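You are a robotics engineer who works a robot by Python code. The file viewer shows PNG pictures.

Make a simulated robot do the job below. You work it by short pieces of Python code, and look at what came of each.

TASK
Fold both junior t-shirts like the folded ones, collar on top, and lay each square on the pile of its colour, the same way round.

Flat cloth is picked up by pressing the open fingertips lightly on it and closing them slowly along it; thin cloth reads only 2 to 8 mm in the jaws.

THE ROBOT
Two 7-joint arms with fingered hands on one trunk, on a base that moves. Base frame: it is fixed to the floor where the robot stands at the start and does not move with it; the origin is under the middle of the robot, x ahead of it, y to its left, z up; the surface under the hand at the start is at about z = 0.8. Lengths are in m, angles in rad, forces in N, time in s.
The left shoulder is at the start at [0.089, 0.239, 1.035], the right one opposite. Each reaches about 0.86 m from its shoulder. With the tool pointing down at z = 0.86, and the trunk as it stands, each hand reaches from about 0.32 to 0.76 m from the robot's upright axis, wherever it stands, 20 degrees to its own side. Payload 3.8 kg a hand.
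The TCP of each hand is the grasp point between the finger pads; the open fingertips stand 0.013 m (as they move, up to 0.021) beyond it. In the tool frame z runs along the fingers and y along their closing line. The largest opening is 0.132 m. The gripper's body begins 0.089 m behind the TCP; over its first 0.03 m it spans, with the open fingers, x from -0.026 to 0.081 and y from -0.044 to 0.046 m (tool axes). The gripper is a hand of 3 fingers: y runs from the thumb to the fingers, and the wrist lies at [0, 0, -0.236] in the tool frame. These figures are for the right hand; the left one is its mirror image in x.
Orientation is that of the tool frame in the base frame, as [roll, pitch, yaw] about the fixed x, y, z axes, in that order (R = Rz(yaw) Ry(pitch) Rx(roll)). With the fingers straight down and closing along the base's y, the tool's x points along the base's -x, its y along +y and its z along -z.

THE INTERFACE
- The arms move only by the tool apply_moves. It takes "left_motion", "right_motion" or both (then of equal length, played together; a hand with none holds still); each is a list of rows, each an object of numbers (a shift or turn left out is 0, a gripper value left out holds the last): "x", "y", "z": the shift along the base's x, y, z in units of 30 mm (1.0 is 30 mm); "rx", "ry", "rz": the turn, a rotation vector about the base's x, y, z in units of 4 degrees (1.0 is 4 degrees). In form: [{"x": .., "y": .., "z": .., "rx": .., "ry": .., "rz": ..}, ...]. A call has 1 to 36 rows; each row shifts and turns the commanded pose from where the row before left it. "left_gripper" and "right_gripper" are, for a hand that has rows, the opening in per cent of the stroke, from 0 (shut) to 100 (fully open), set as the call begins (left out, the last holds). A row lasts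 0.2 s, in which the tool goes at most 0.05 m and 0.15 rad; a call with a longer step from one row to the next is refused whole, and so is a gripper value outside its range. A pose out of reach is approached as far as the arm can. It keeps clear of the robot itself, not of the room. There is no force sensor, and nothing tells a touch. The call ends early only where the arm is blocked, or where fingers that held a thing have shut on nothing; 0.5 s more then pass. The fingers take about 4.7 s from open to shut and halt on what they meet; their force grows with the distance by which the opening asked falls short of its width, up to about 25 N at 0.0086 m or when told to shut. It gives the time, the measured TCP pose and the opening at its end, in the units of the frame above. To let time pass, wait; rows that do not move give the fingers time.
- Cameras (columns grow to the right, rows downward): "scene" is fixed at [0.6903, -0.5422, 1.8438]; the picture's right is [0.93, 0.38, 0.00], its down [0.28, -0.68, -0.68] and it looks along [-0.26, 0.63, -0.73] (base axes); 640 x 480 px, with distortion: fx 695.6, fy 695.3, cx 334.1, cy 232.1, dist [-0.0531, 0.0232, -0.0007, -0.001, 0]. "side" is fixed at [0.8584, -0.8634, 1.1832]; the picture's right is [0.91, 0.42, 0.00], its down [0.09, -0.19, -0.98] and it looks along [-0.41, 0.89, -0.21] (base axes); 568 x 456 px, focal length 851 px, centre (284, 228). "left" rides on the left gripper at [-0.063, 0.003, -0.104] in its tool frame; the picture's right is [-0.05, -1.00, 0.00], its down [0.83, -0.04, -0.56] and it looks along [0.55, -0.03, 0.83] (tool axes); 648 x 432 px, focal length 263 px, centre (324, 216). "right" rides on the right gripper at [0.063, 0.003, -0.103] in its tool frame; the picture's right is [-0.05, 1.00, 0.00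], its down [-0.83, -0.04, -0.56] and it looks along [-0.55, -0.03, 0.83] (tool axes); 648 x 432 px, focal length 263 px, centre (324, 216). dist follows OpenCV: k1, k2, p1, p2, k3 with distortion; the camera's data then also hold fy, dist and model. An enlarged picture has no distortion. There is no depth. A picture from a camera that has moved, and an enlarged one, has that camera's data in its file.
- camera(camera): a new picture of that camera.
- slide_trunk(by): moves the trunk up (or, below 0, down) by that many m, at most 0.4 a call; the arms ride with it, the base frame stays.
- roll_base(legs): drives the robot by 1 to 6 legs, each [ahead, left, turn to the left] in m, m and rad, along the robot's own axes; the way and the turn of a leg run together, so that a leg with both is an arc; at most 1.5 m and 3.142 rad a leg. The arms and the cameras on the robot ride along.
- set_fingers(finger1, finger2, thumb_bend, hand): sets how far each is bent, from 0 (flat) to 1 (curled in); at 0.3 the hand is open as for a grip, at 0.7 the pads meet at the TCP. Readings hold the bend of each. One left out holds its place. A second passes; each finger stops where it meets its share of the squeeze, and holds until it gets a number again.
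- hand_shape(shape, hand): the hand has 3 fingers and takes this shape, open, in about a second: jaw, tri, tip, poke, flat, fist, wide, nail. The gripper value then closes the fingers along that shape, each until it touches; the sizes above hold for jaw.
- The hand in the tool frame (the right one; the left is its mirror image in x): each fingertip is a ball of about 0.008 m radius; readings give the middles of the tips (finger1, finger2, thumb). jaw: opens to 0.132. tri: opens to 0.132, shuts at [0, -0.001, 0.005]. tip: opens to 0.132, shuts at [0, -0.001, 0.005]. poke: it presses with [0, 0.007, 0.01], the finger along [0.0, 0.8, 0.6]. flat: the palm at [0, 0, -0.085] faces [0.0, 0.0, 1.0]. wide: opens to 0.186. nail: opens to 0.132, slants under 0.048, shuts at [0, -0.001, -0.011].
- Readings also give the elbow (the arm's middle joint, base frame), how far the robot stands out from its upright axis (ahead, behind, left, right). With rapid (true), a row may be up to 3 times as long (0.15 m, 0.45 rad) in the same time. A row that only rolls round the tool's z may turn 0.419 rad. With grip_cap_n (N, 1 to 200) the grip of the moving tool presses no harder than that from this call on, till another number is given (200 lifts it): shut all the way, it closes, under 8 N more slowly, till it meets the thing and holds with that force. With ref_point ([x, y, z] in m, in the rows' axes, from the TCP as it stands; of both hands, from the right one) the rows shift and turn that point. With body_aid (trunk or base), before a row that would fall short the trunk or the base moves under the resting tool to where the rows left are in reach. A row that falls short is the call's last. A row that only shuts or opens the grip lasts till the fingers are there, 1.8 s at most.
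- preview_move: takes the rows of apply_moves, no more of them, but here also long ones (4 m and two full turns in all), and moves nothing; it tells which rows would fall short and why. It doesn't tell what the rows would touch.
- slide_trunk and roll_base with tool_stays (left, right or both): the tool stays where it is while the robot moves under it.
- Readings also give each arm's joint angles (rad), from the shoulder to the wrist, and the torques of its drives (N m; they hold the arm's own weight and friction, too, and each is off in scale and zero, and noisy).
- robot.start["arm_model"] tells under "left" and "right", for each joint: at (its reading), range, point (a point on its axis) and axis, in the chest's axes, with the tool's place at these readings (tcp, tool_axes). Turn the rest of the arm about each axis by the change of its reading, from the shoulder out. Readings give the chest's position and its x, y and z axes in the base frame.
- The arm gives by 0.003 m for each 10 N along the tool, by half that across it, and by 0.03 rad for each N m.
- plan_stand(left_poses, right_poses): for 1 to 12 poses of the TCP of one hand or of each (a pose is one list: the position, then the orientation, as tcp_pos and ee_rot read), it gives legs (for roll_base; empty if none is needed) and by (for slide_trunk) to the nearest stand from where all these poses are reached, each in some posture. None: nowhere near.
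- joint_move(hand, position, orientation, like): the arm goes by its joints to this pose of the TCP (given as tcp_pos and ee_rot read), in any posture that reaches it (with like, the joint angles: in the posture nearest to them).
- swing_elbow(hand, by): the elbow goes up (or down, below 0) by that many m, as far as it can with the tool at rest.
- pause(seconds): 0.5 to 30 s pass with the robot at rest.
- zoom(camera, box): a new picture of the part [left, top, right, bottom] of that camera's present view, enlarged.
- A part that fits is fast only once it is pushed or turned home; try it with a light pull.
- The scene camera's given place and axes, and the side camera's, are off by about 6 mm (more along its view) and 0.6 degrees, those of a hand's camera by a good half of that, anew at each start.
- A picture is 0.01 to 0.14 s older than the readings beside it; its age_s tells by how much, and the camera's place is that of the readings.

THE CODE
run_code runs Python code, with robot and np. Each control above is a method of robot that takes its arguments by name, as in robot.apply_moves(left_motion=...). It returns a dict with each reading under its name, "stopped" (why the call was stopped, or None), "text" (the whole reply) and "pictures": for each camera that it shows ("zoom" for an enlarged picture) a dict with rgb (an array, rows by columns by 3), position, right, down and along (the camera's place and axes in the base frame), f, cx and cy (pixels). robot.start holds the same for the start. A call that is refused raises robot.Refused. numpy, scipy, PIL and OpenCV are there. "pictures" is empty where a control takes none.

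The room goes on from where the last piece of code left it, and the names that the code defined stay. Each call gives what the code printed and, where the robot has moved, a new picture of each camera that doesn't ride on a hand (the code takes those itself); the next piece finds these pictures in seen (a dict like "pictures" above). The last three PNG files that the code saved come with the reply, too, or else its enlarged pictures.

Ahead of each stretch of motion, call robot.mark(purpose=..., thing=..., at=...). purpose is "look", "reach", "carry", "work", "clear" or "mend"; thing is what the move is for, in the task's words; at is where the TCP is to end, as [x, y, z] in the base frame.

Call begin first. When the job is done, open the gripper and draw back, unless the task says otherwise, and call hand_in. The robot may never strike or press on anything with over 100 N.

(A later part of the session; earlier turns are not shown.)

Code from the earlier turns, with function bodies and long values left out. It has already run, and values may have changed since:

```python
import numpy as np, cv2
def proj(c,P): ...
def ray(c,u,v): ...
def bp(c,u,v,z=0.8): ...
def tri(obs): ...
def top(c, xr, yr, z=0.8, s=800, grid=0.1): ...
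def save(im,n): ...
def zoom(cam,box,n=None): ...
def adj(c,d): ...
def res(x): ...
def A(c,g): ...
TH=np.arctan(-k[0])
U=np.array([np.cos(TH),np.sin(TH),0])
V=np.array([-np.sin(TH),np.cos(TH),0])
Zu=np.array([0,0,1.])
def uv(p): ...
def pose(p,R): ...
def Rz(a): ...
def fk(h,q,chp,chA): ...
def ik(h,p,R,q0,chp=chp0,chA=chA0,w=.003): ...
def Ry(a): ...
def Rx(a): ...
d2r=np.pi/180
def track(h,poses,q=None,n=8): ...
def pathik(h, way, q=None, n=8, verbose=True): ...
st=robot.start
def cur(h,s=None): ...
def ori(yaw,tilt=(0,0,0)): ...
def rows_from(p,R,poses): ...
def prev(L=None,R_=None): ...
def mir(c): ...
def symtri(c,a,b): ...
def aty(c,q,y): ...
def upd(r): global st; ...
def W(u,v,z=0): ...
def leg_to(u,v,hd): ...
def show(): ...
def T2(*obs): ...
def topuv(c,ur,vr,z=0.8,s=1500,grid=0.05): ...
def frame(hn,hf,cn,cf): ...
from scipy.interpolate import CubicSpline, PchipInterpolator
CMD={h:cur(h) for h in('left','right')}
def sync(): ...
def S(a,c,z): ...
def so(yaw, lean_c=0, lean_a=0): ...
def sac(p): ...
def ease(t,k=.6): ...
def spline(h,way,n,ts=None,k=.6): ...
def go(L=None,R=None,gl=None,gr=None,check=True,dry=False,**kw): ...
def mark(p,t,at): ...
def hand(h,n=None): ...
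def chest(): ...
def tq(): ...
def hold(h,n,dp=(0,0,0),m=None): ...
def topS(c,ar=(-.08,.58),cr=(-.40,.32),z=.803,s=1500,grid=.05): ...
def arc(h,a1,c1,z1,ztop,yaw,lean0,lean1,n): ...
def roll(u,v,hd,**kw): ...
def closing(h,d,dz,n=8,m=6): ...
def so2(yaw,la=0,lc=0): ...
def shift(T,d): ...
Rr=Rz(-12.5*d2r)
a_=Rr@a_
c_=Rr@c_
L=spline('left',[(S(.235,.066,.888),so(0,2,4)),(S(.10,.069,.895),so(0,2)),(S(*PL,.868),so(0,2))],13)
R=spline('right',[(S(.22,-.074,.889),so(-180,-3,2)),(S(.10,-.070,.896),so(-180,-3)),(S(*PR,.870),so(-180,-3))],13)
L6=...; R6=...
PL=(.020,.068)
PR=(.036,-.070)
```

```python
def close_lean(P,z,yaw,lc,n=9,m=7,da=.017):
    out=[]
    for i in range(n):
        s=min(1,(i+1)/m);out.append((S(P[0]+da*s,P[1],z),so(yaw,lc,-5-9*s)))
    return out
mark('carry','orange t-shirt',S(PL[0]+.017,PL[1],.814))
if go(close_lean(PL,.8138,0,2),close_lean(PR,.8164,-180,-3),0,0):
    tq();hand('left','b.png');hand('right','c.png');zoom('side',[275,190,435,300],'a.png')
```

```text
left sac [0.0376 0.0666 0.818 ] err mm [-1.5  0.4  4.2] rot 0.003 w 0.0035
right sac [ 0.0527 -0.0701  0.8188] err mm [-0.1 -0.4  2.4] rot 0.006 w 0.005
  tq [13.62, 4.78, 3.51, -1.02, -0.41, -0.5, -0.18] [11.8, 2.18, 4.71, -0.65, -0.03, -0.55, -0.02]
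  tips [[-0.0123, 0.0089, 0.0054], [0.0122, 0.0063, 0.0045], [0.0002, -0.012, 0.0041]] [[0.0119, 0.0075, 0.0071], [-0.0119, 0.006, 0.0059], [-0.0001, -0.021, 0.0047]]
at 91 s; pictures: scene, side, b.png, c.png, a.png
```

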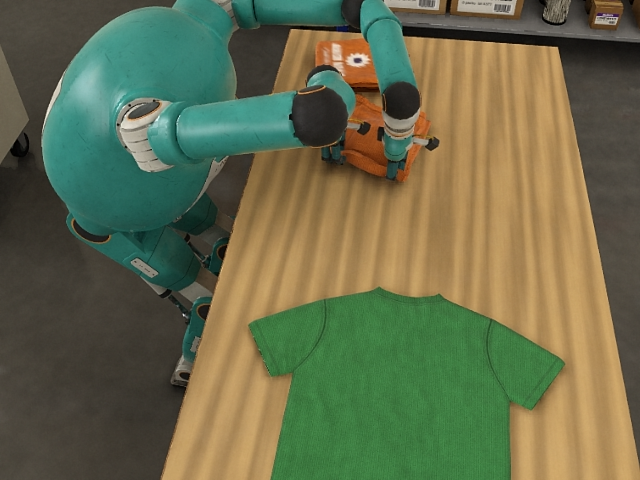

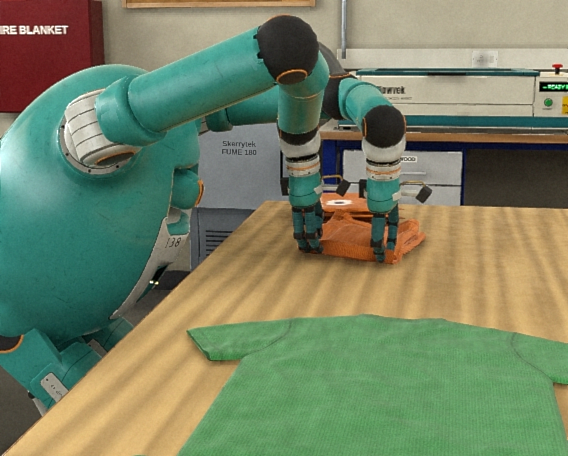

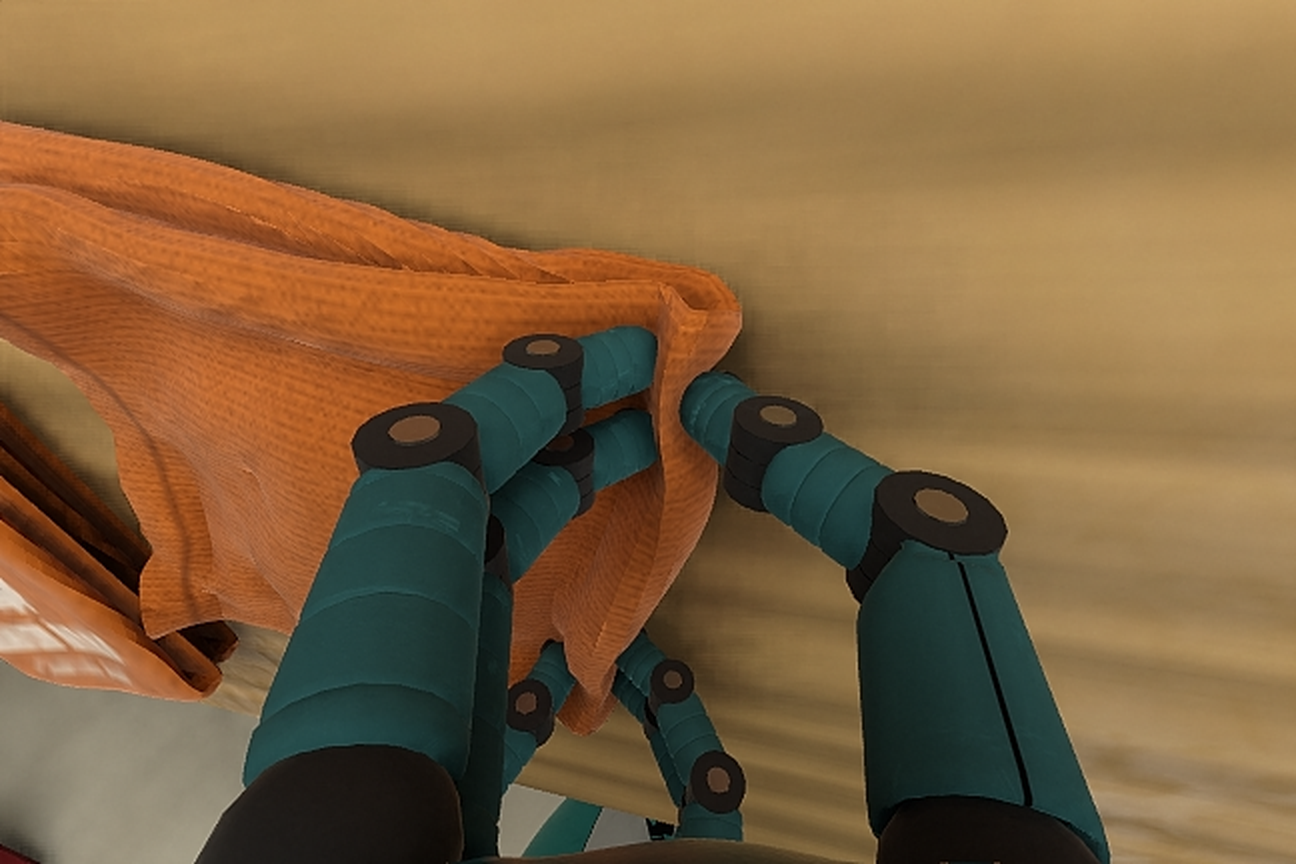

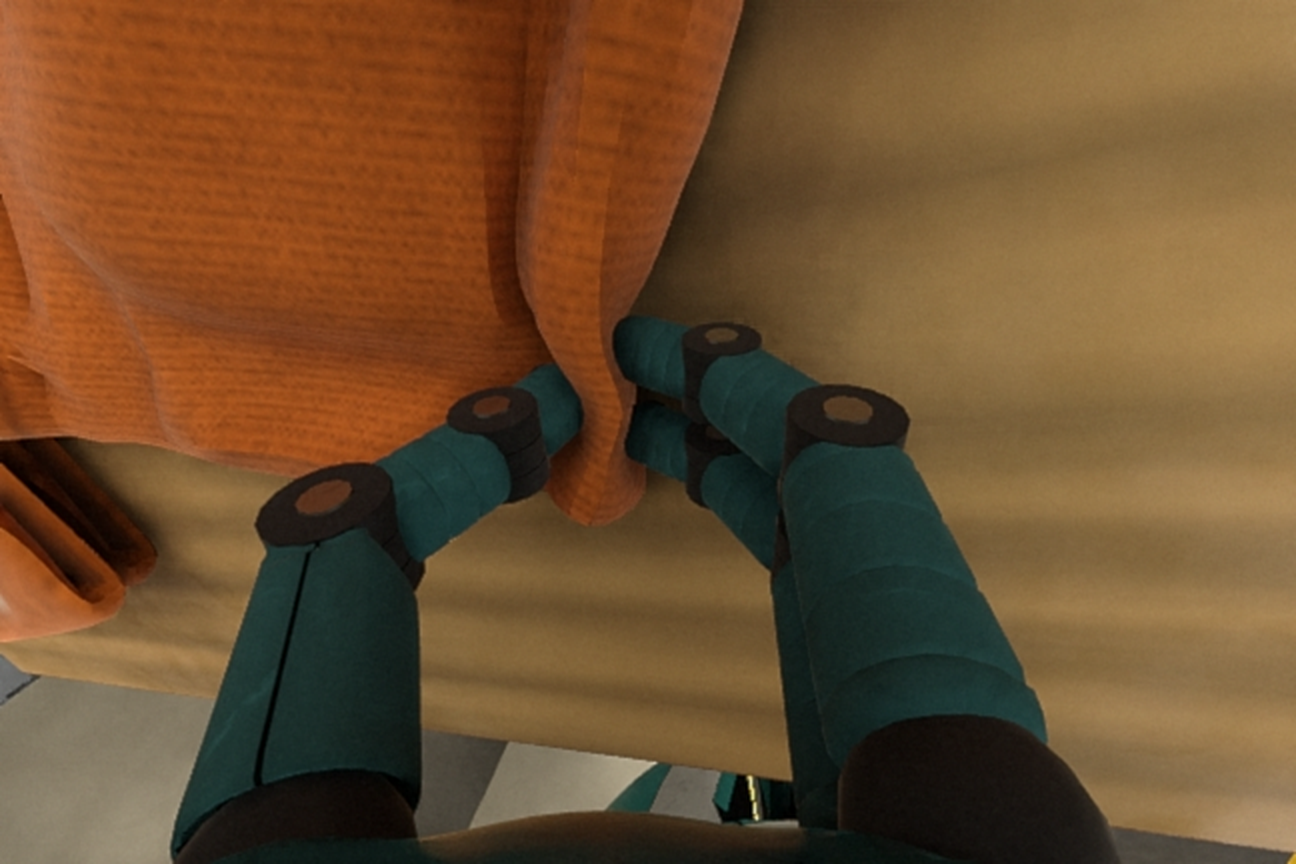

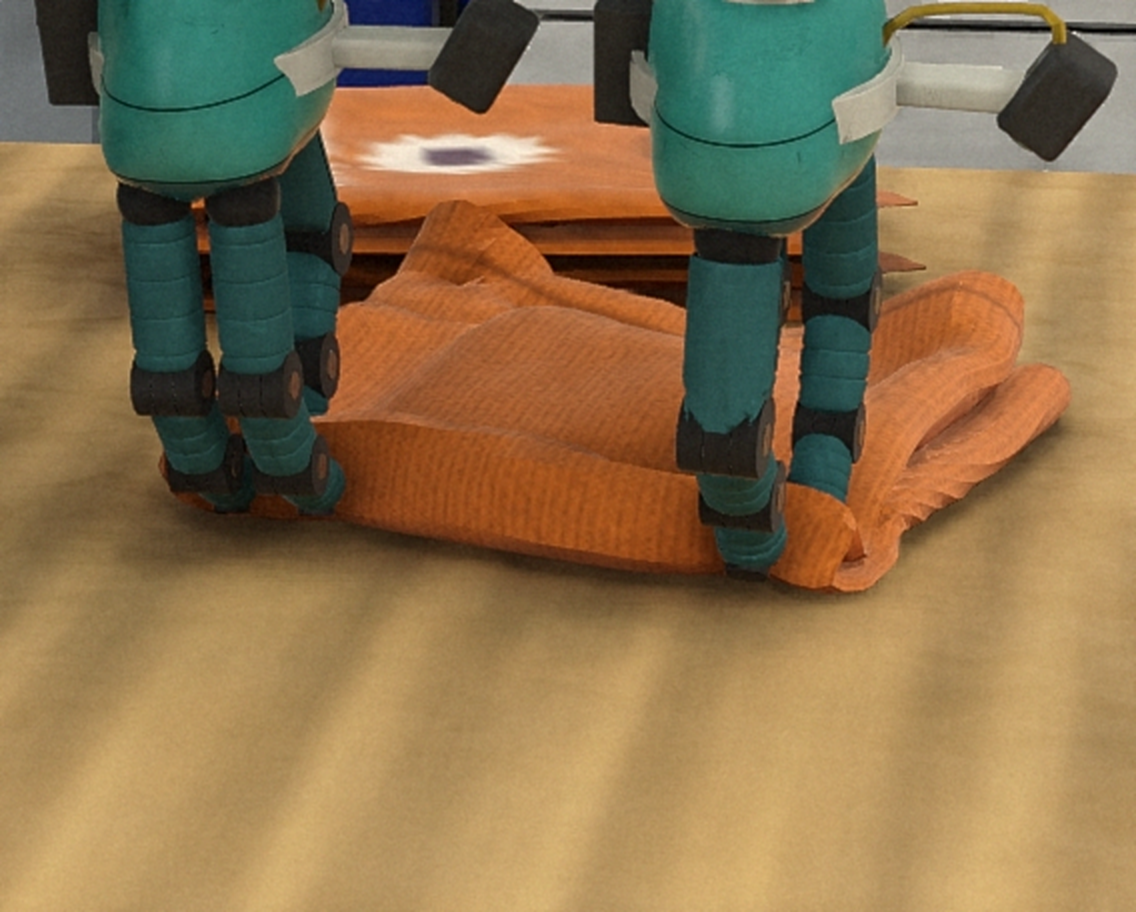

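```python
def pair_init(skew_deg,lean0):
    # rigid pair frame: centre, heading of the line right->left (minus 90 = outward direction after the turn)
    global PAIR
    C=(CMD['left'][0]+CMD['right'][0])/2
    psi=np.arctan2(c_[1],c_[0])+skew_deg*d2r   # direction right->left
    F=Rz(psi)@Rx(-lean0*d2r)
    PAIR={h:(F.T@(CMD[h][0]-C),F.T@CMD[h][1]) for h in CMD}
    return C,psi/d2r
def pair(C,psi,lean):
    F=Rz(psi*d2r)@Rx(-lean*d2r)
    return {h:(np.array(C)+F@PAIR[h][0],F@PAIR[h][1]) for h in PAIR}
def pair_path(way,n,ts=None,k=.6):
    X=np.array([np.r_[w[0],w[1],w[2]] for w in way])
    if ts is None:
        d=np.linalg.norm(np.diff(X*[1,1,1,.002,.002],axis=0),axis=1);ts=np.cumsum(d)/d.sum()
    f=PchipInterpolator(np.r_[0,ts],X);T=np.clip(ease(np.arange(1,n+1)/n,k),0,1)
    ps=[pair(x[:3],x[3],x[4]) for x in f(T)]
    return [p['left'] for p in ps],[p['right'] for p in ps]
C0,psi0=pair_init(-5,-14)
print(uv(C0),psi0-TH/d2r, {h:PAIR[h][0].round(4) for h in PAIR})
def rel(x,y,z):
    bx,by,hd=st['robot x, y, heading'];return np.array([bx,by,0])+Rz(hd)@np.array([x,y,z])
hd=st['robot x, y, heading'][2]/d2r
way=[(C0,psi0,-14),(C0+.03*a_+.14*Zu,psi0,-8),(C0+.05*a_+.04*c_+.285*Zu,psi0+15,2),(rel(.64,.02,1.115),hd+55,22),(rel(.75,0,1.11),hd+90,42)]
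L,R=pair_path(way,30,ts=[.22,.45,.74,1],k=.5)
ex=[pair(rel(.62,0,1.0),hd+90,44),pair(rel(.457,0,.853),hd+90,48),pair(rel(.41,0,.875),hd+90,25)]
go(L+[e['left'] for e in ex],R+[e['right'] for e in ex],dry=True)
print([uv(L[-1][0]-.236*L[-1][1][:,2]),uv(R[-1][0]-.236*R[-1][1][:,2])])
```

```text
[0.4699 0.4505 0.8151] -14.395064024535925 {'left': array([ 0.0694, -0.0022, -0.0008]), 'right': array([-0.0694,  0.0022,  0.0008])}
PREVIEW every row is in reach
left fingertips at the last pose, as now bent (base frame): [[0.272, 0.614, 0.866], [0.281, 0.592, 0.869], [0.293, 0.609, 0.877]]
right fingertips at the last pose, as now bent (base frame): [[0.313, 0.482, 0.872], [0.321, 0.46, 0.872], [0.3, 0.464, 0.864]]
[array([0.6131, 0.5202, 1.2854]), array([0.6091, 0.3611, 1.285 ])]
at 94 s; pictures: scene, side
```

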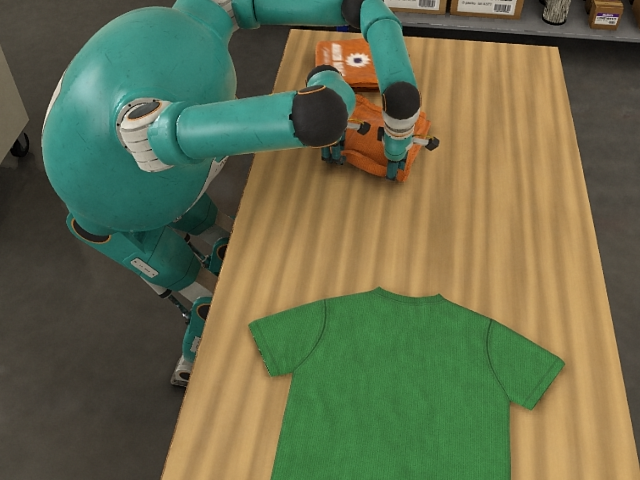

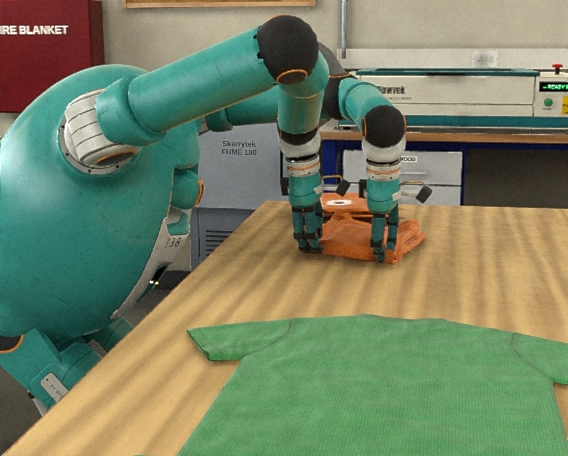

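```python
mark('carry','orange t-shirt',L[-1][0])
if go(L,R):
    show();hand('left','b.png');zoom('side',[380,0,568,260],'a.png');zoom('scene',[400,0,640,200],'c.png')
```

```text
Traceback (most recent call last):
  File "code50", line 2, in <module>
    if go(L,R):
       ~~^^^^^
  File "code14", line 32, in go
    r=upd(robot.apply_moves(**a,**kw))
          ~~~~~~~~~~~~~~~~~^^^^^^^^^^
Refused: row 17 steps farther than a row can; nothing moved
at 95 s; pictures: scene, side
```

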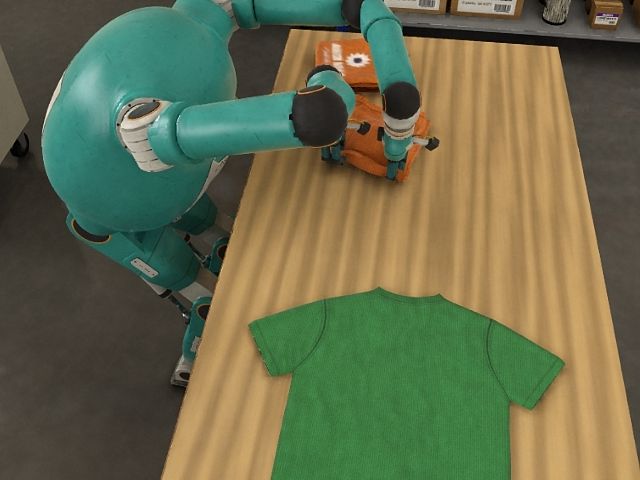

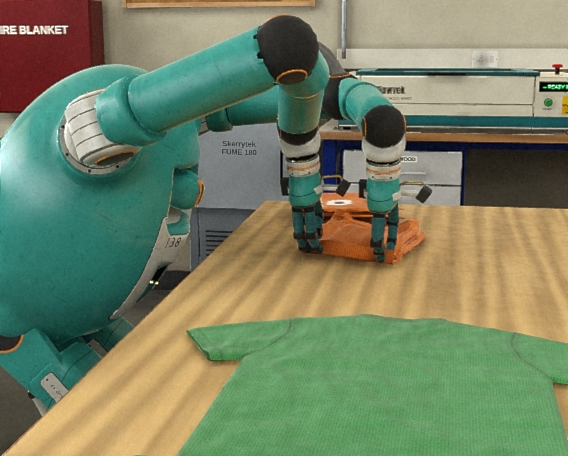

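```python
L,R=pair_path(way,36,ts=[.2,.42,.73,1],k=.5)
rr=rows_from(*CMD['left'],L);print(max(np.linalg.norm([r['rx'],r['ry'],r['rz']])*4*d2r for r in rr),max(np.linalg.norm([r['x'],r['y'],r['z']])*.03 for r in rr))
mark('carry','orange t-shirt',L[-1][0])
if go(L,R):
    show();hand('left','b.png');zoom('side',[380,0,568,260],'a.png');zoom('scene',[400,0,640,200],'c.png')
```

```text
0.12740985231801702 0.028269578082019346
left sac [0.1491 0.2868 1.1111] err mm [-0.6 -0.3  0.2] rot 0.004 w 0.0039
right sac [0.0126 0.3048 1.1093] err mm [-0.4  1.1  0.2] rot 0.003 w 0.0048
t 103.2 base uv [0.0189 0.4409] hd -0.3 chest [-0.0529, 0.4432, 1.0426]
left uv [0.7708 0.5062 1.1111] w 0.0039 q [2.592, 0.766, -1.688, 1.026, -1.525, 1.169, 0.909] tips [[-0.0118, 0.0065, 0.004], [0.0119, 0.0059, 0.005], [-0.0002, -0.011, 0.0039]]
right uv [0.7663 0.3686 1.1093] w 0.0048 q [2.503, 0.764, -1.485, 1.035, -1.691, 1.293, -2.391] tips [[0.0126, 0.0033, 0.0052], [-0.012, 0.0032, 0.0048], [-0.0003, -0.0164, 0.0025]]
at 105 s; pictures: scene, side, b.png, a.png, c.png
```

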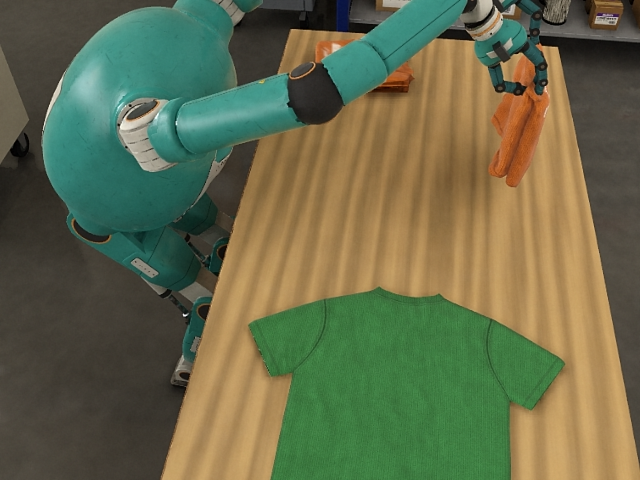

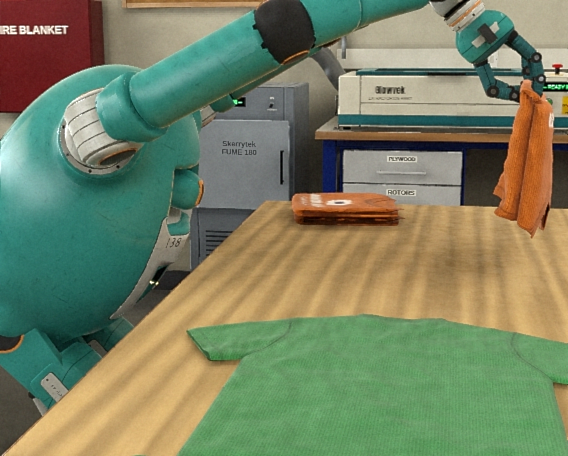

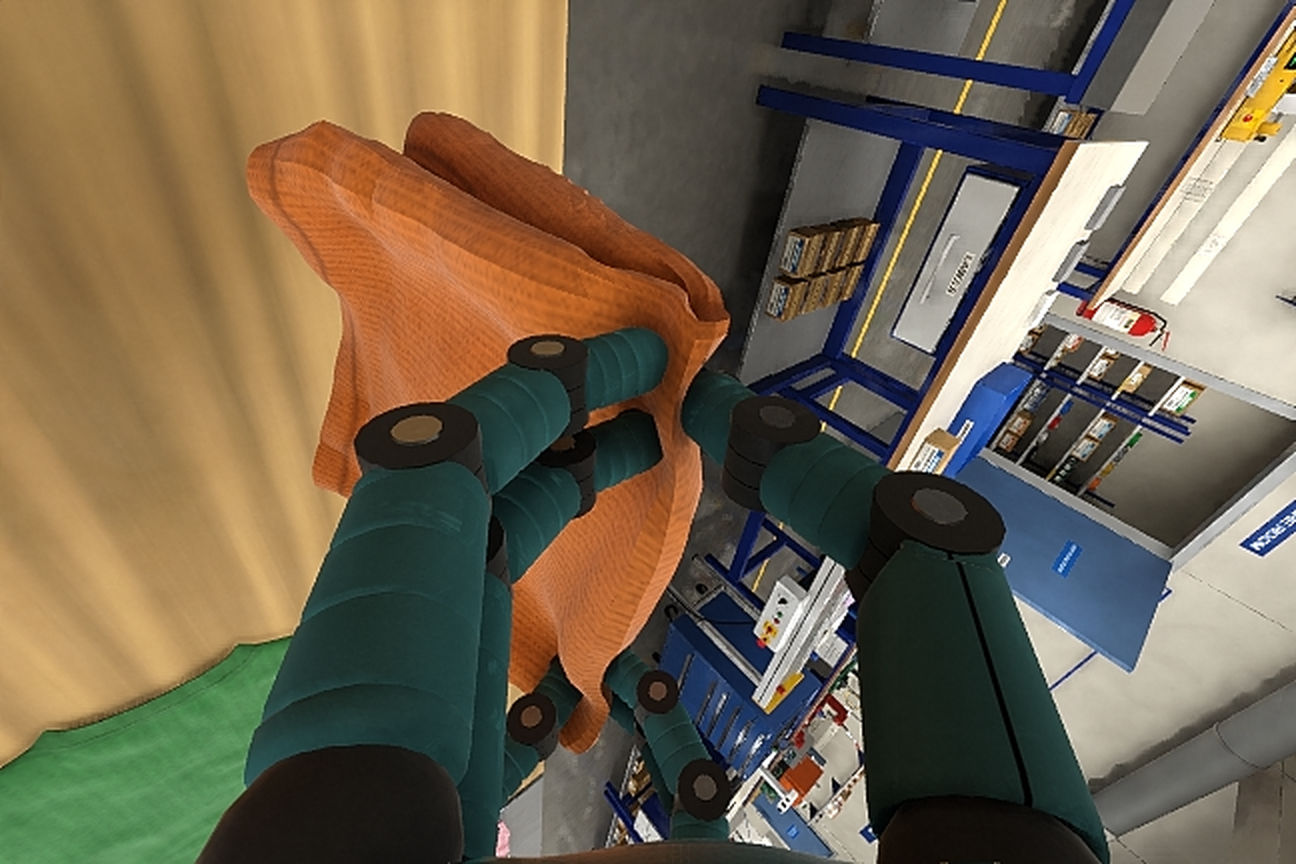

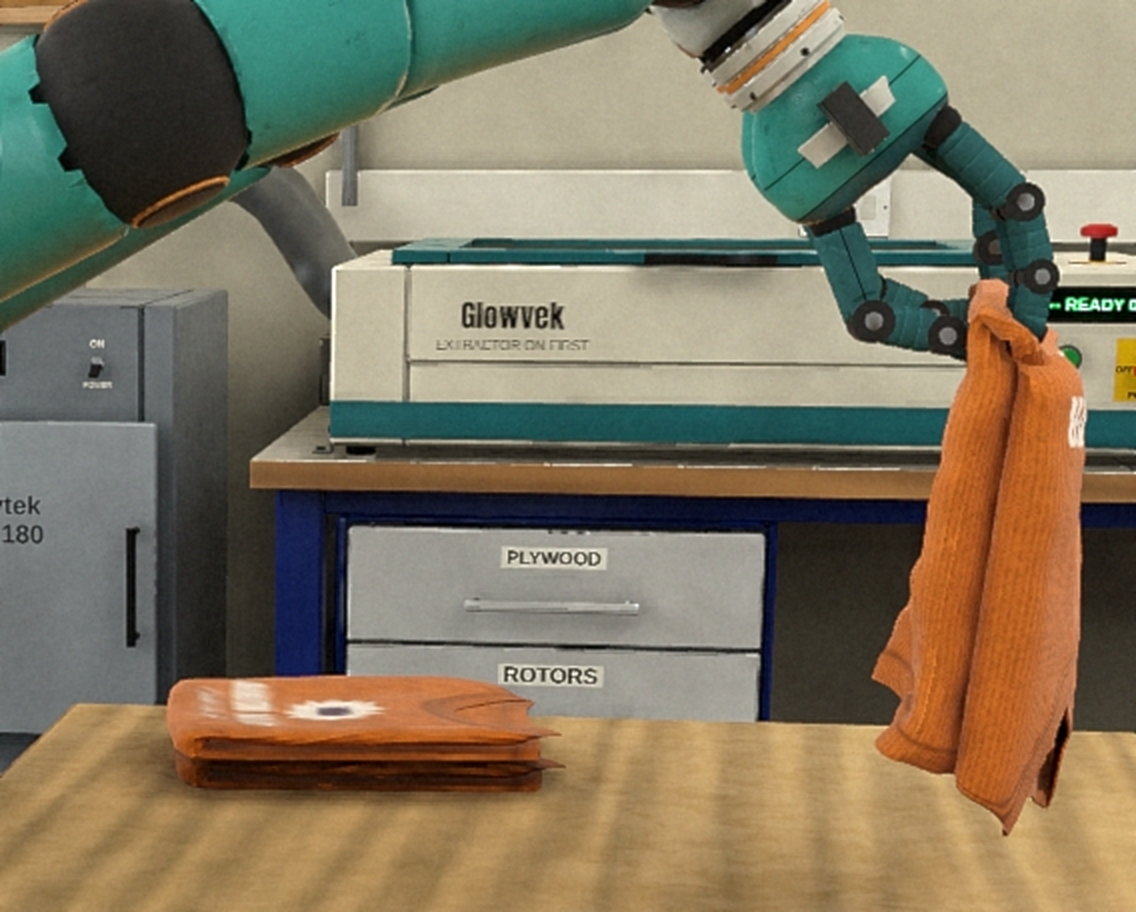

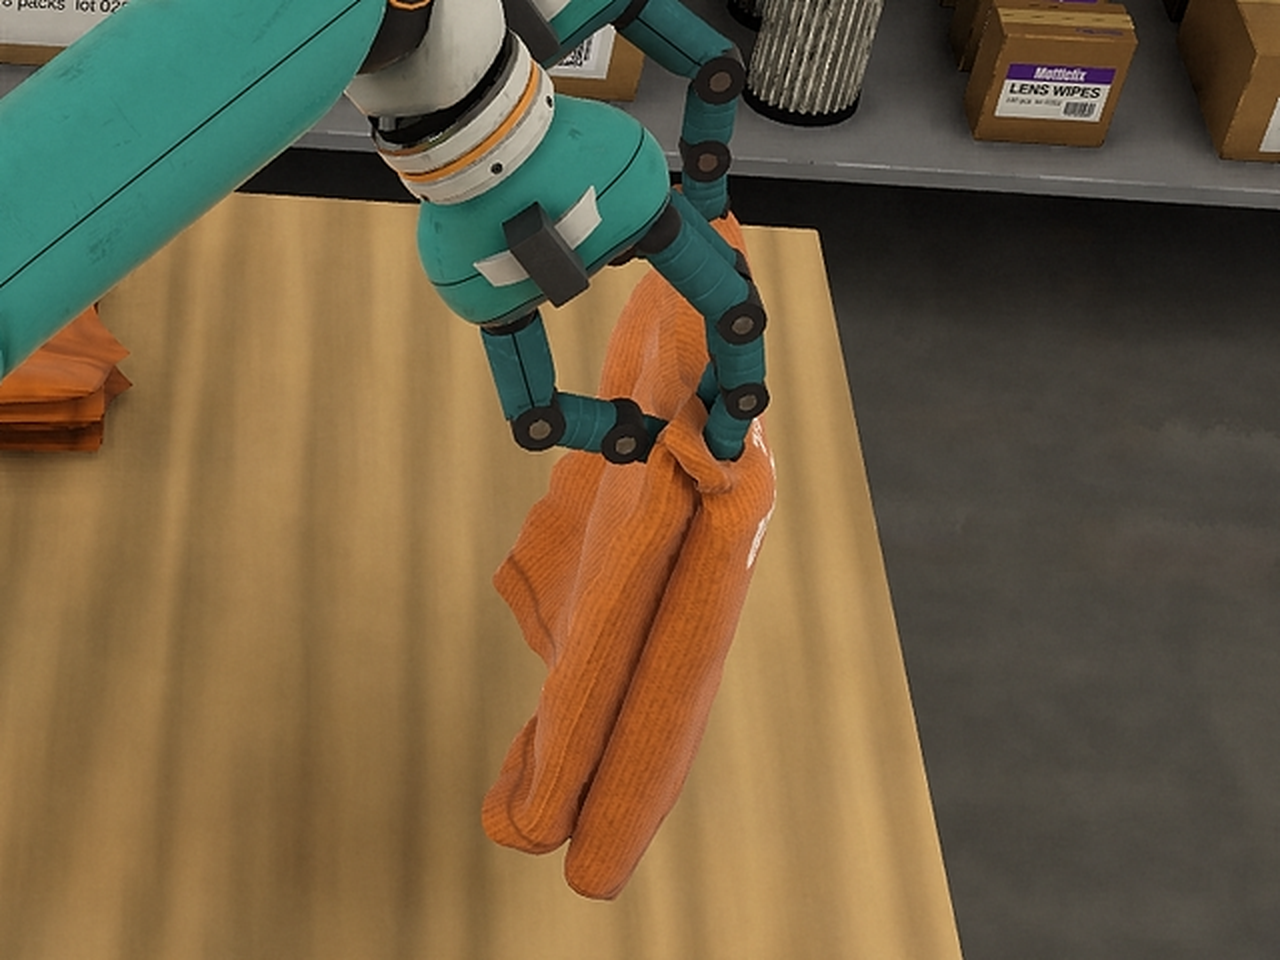

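```python
Zh=A(zoom('side',[380,0,568,260]),'side')
def atv(c,q,v):
    d=ray(c,q[0]/2,q[1]/2);return c['position']+d*(v-c['position']@V)/(d@V)
print('collar tip',uv(atv(Zh,(1005,833),.385)),'hem near',uv(atv(Zh,(900,762),.345)),'shoulder',uv(atv(Zh,(985,812),.345)))
PH=TH+10.3*d2r;P_=np.array([np.cos(PH),np.sin(PH),0]);Q_=np.cross(Zu,P_)
FP=W(.552,.851)-.245*P_
print(uv(FP))
b=FP-.44*P_
mark('carry','orange t-shirt',FP+.017*P_+.069*Q_+.855*Zu)
roll(b@U,b@V,PH)
def pq(p): return np.round([(p-FP)@P_,(p-FP)@Q_,p[2]],4)
for h in CMD: print(h,pq(CMD[h][0]))
L7=hand('left','b.png');Zh=A(zoom('side',[260,20,500,250],'a.png'),'side');Zg=A(zoom('scene',[290,0,500,130],'c.png'),'scene')
```

```text
collar tip [0.7827 0.385  0.8643] hem near [0.7282 0.345  0.9051] shoulder [0.768  0.345  0.8827]
[0.3109 0.8072 0.    ]
t 112.3 base uv [-0.1214  0.7324] hd 10.1 chest [-0.2664, 0.6944, 1.0429]
left uv [0.6083 0.9311 1.1112] w 0.0039 q [2.592, 0.768, -1.688, 1.03, -1.527, 1.168, 0.913] tips [[-0.0118, 0.0065, 0.004], [0.0119, 0.0059, 0.005], [-0.0002, -0.011, 0.0039]]
right uv [0.6286 0.7949 1.1095] w 0.0048 q [2.503, 0.764, -1.485, 1.035, -1.691, 1.293, -2.391] tips [[0.0126, 0.0033, 0.0052], [-0.012, 0.0032, 0.0048], [-0.0003, -0.0164, 0.0025]]
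left [0.3148 0.0687 1.1112]
right [ 0.3103 -0.0689  1.1095]
at 114 s; pictures: scene, side, b.png, a.png, c.png
```

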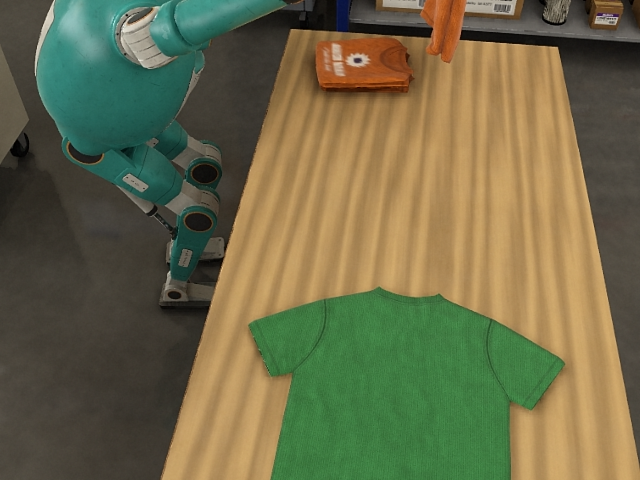

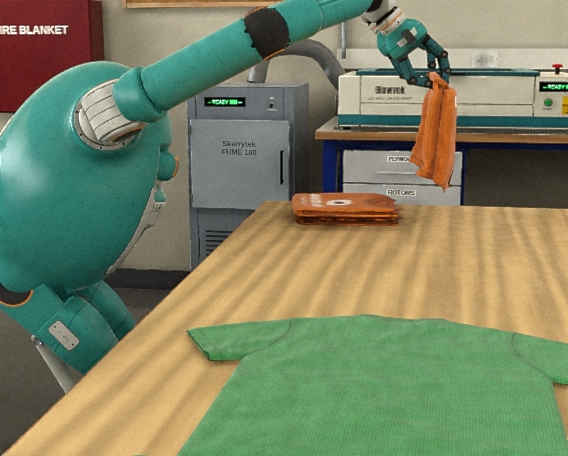

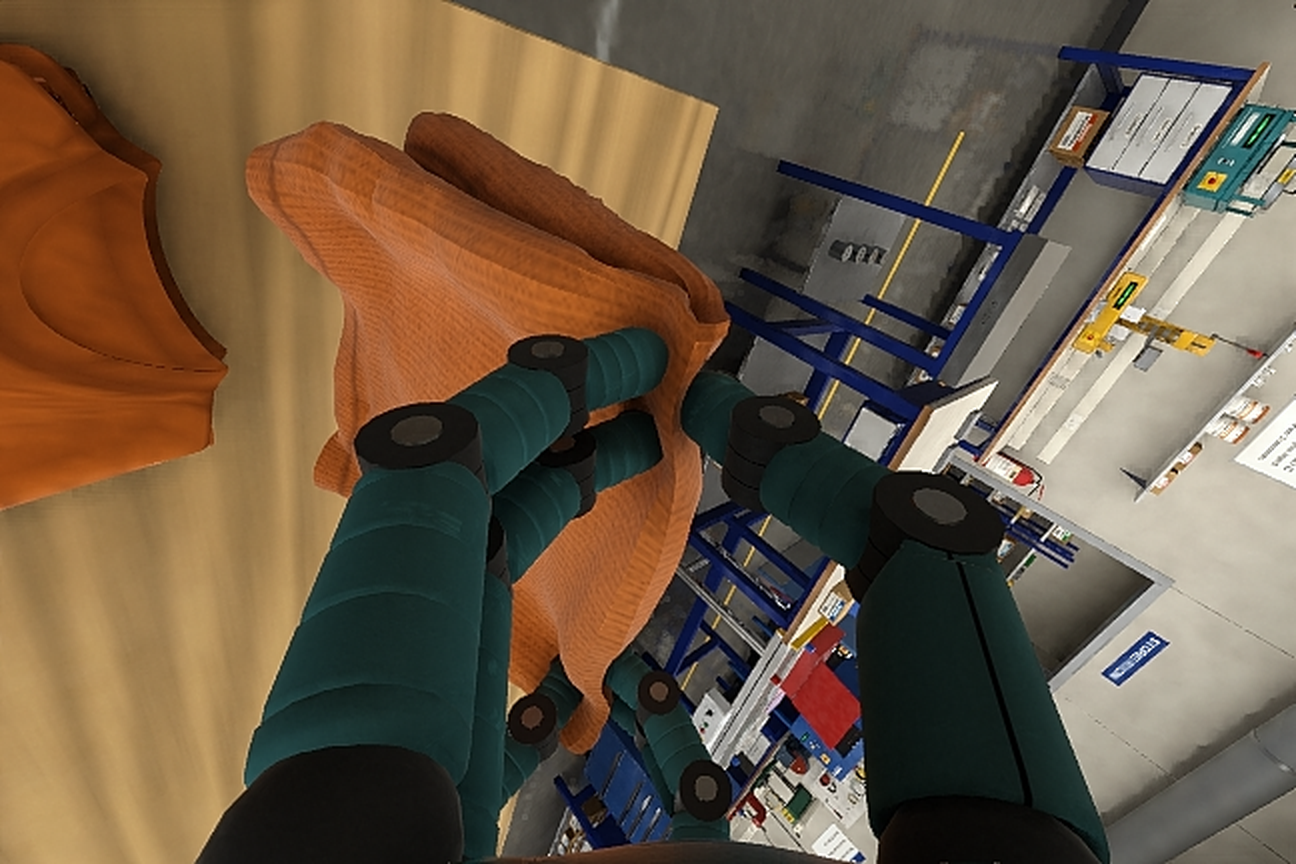

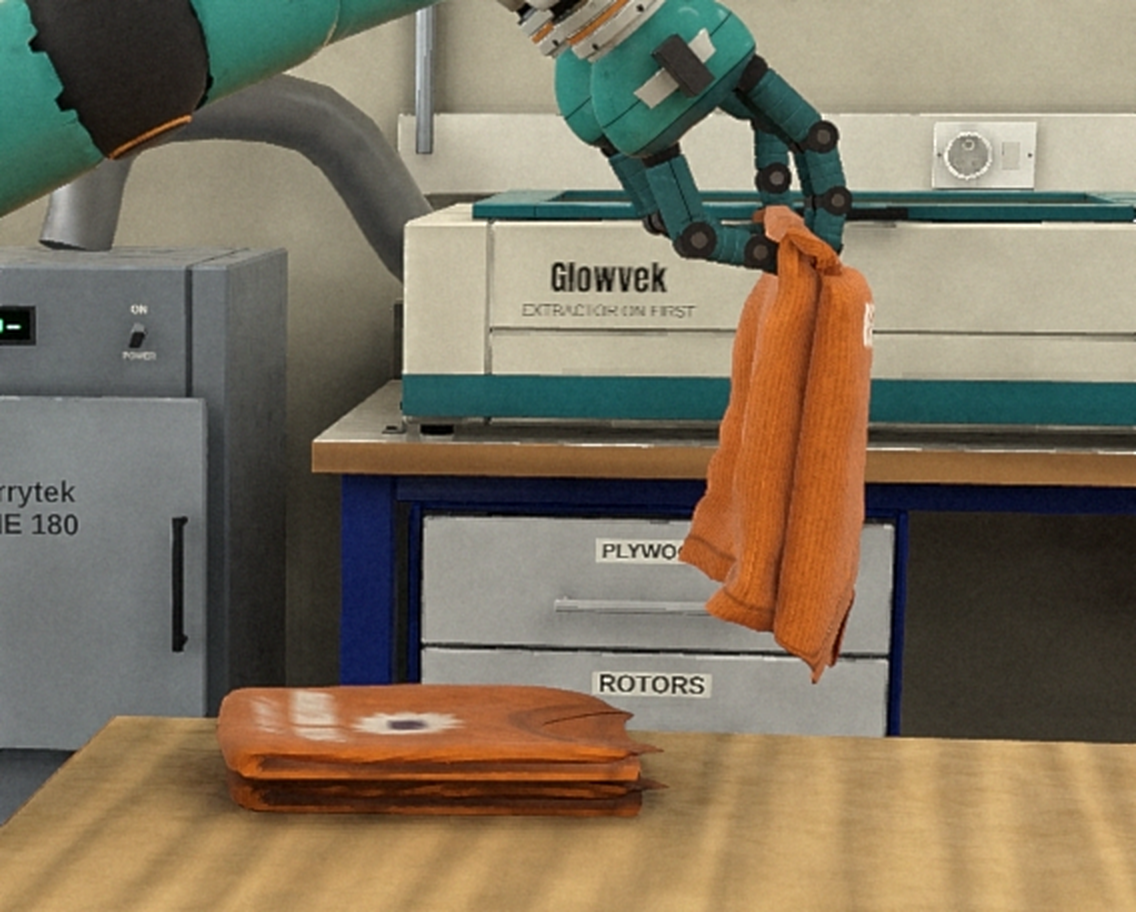

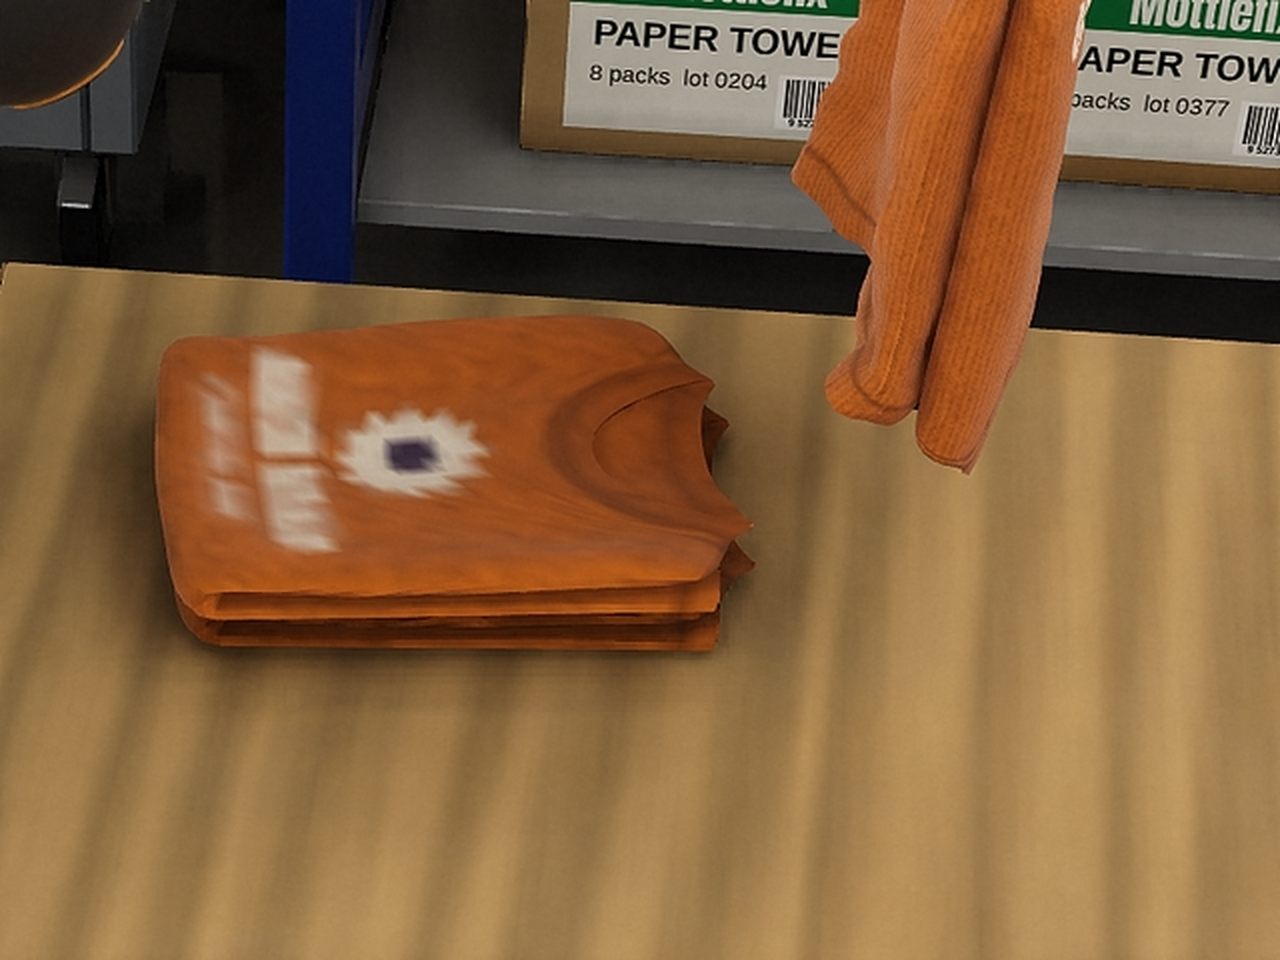

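```python
print('pile tips L',pq(bp(L7,149/2,174/2,.827)),pq(bp(L7,228/2,372/2,.827)),'scene',pq(W(.5421,.9045,.827)),pq(W(.5621,.7976,.827)))
R7=hand('right','b.png')
def T3(*obs): 
    p,e=tri([(c,a/2,b/2) for c,a,b in obs]);return pq(p),np.round(e,1).tolist()
print('hem far toe',T3((L7,250,165),(Zh,682,558),(Zg,793,178)))
print('hem near toe',T3((L7,315,480),(Zh,706,608),(Zg,826,388)))
print('collar tip',T3((Zh,815,684),(Zg,968,473)))
```

```text
pile tips L [0.2559 0.0545 0.827 ] [ 0.2555 -0.0537  0.827 ] scene [0.2448 0.0544 0.827 ] [ 0.2454 -0.0543  0.827 ]
hem far toe (array([0.277 , 0.0768, 0.9144]), [[-9.5, 0.6], [2.6, 2.3], [3.8, -4.3]])
hem near toe (array([ 0.2651, -0.0826,  0.911 ]), [[-5.9, 1.1], [3.3, 0.1], [2.7, -1.1]])
collar tip (array([ 0.3235, -0.0854,  0.8699]), [[1.5, -0.1], [-1.9, 0.2]])
at 114 s; pictures: b.png
```

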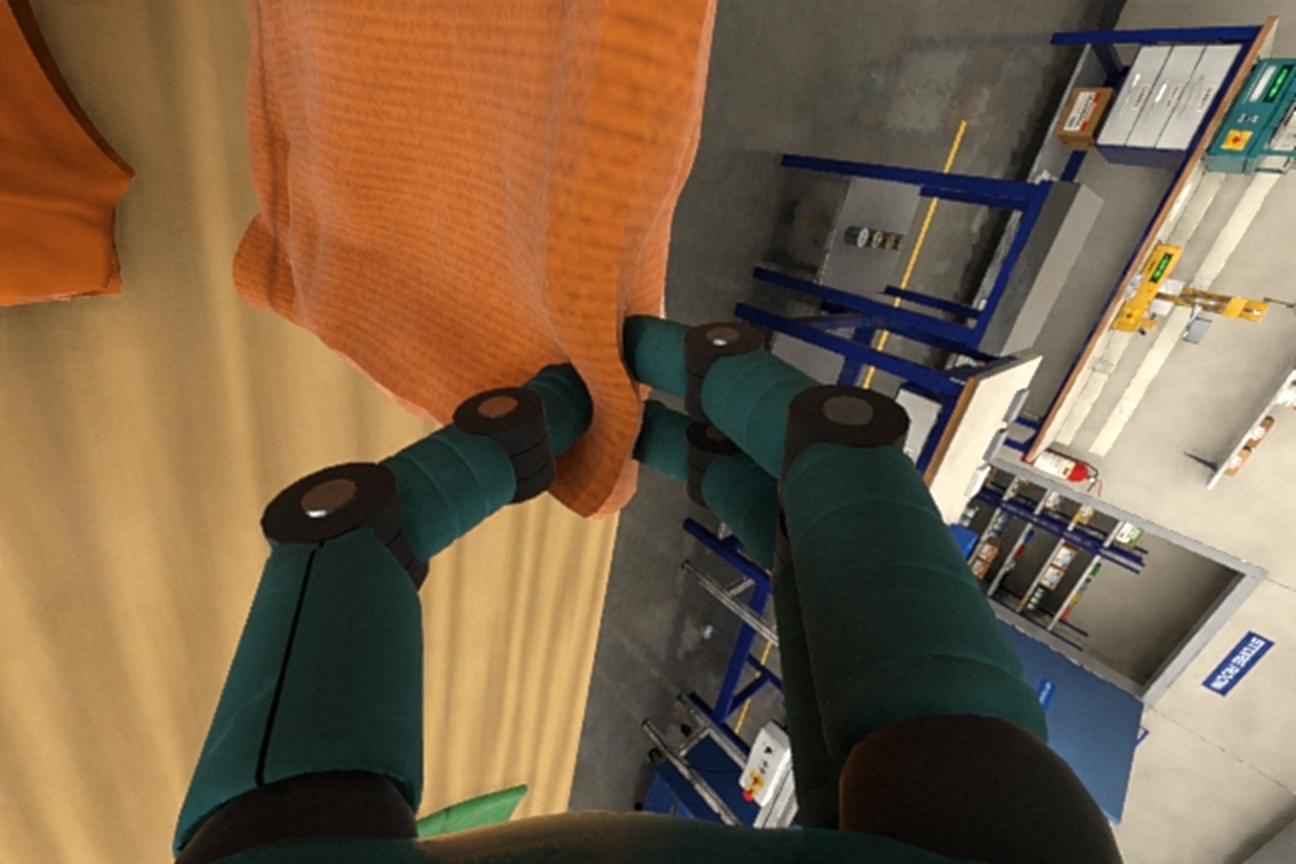

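```python
def PP(p,q,z): return FP+p*P_+q*Q_+z*Zu
Cn=(CMD['left'][0]+CMD['right'][0])/2;psi=st['robot x, y, heading'][2]/d2r+90;print(pq(Cn),psi,PH/d2r+90)
e=pair(Cn,psi,42);print([np.round(e[h][0]-CMD[h][0],4) for h in e])
PS=PH/d2r+90
way=[(Cn,psi,42),(PP(.306,0,1.052),PS,42),(PP(.278,0,1.018),PS,43),(PP(.19,0,.982),PS,45)]
L,R=pair_path(way,14,k=.7)
mark('carry','orange t-shirt',PP(.017,.069,.853))
if go(L,R):
    hand('left','b.png');zoom('side',[270,90,490,250],'a.png');zoom('scene',[290,0,500,130],'c.png')
```

```text
[ 3.1250e-01 -1.0000e-04  1.1104e+00] 115.49662188332164 115.66473810899036
[array([-0.0001,  0.0006,  0.    ]), array([ 0.0001, -0.0006, -0.    ])]
left sac [ 0.4998 -0.0583  0.9828] err mm [ 0.3 -1.3 -0.2] rot 0.005 w 0.0039
right sac [ 0.3701 -0.0149  0.9817] err mm [0.7 1.3 0.7] rot 0.003 w 0.0048
at 118 s; pictures: scene, side, b.png, a.png, c.png
```

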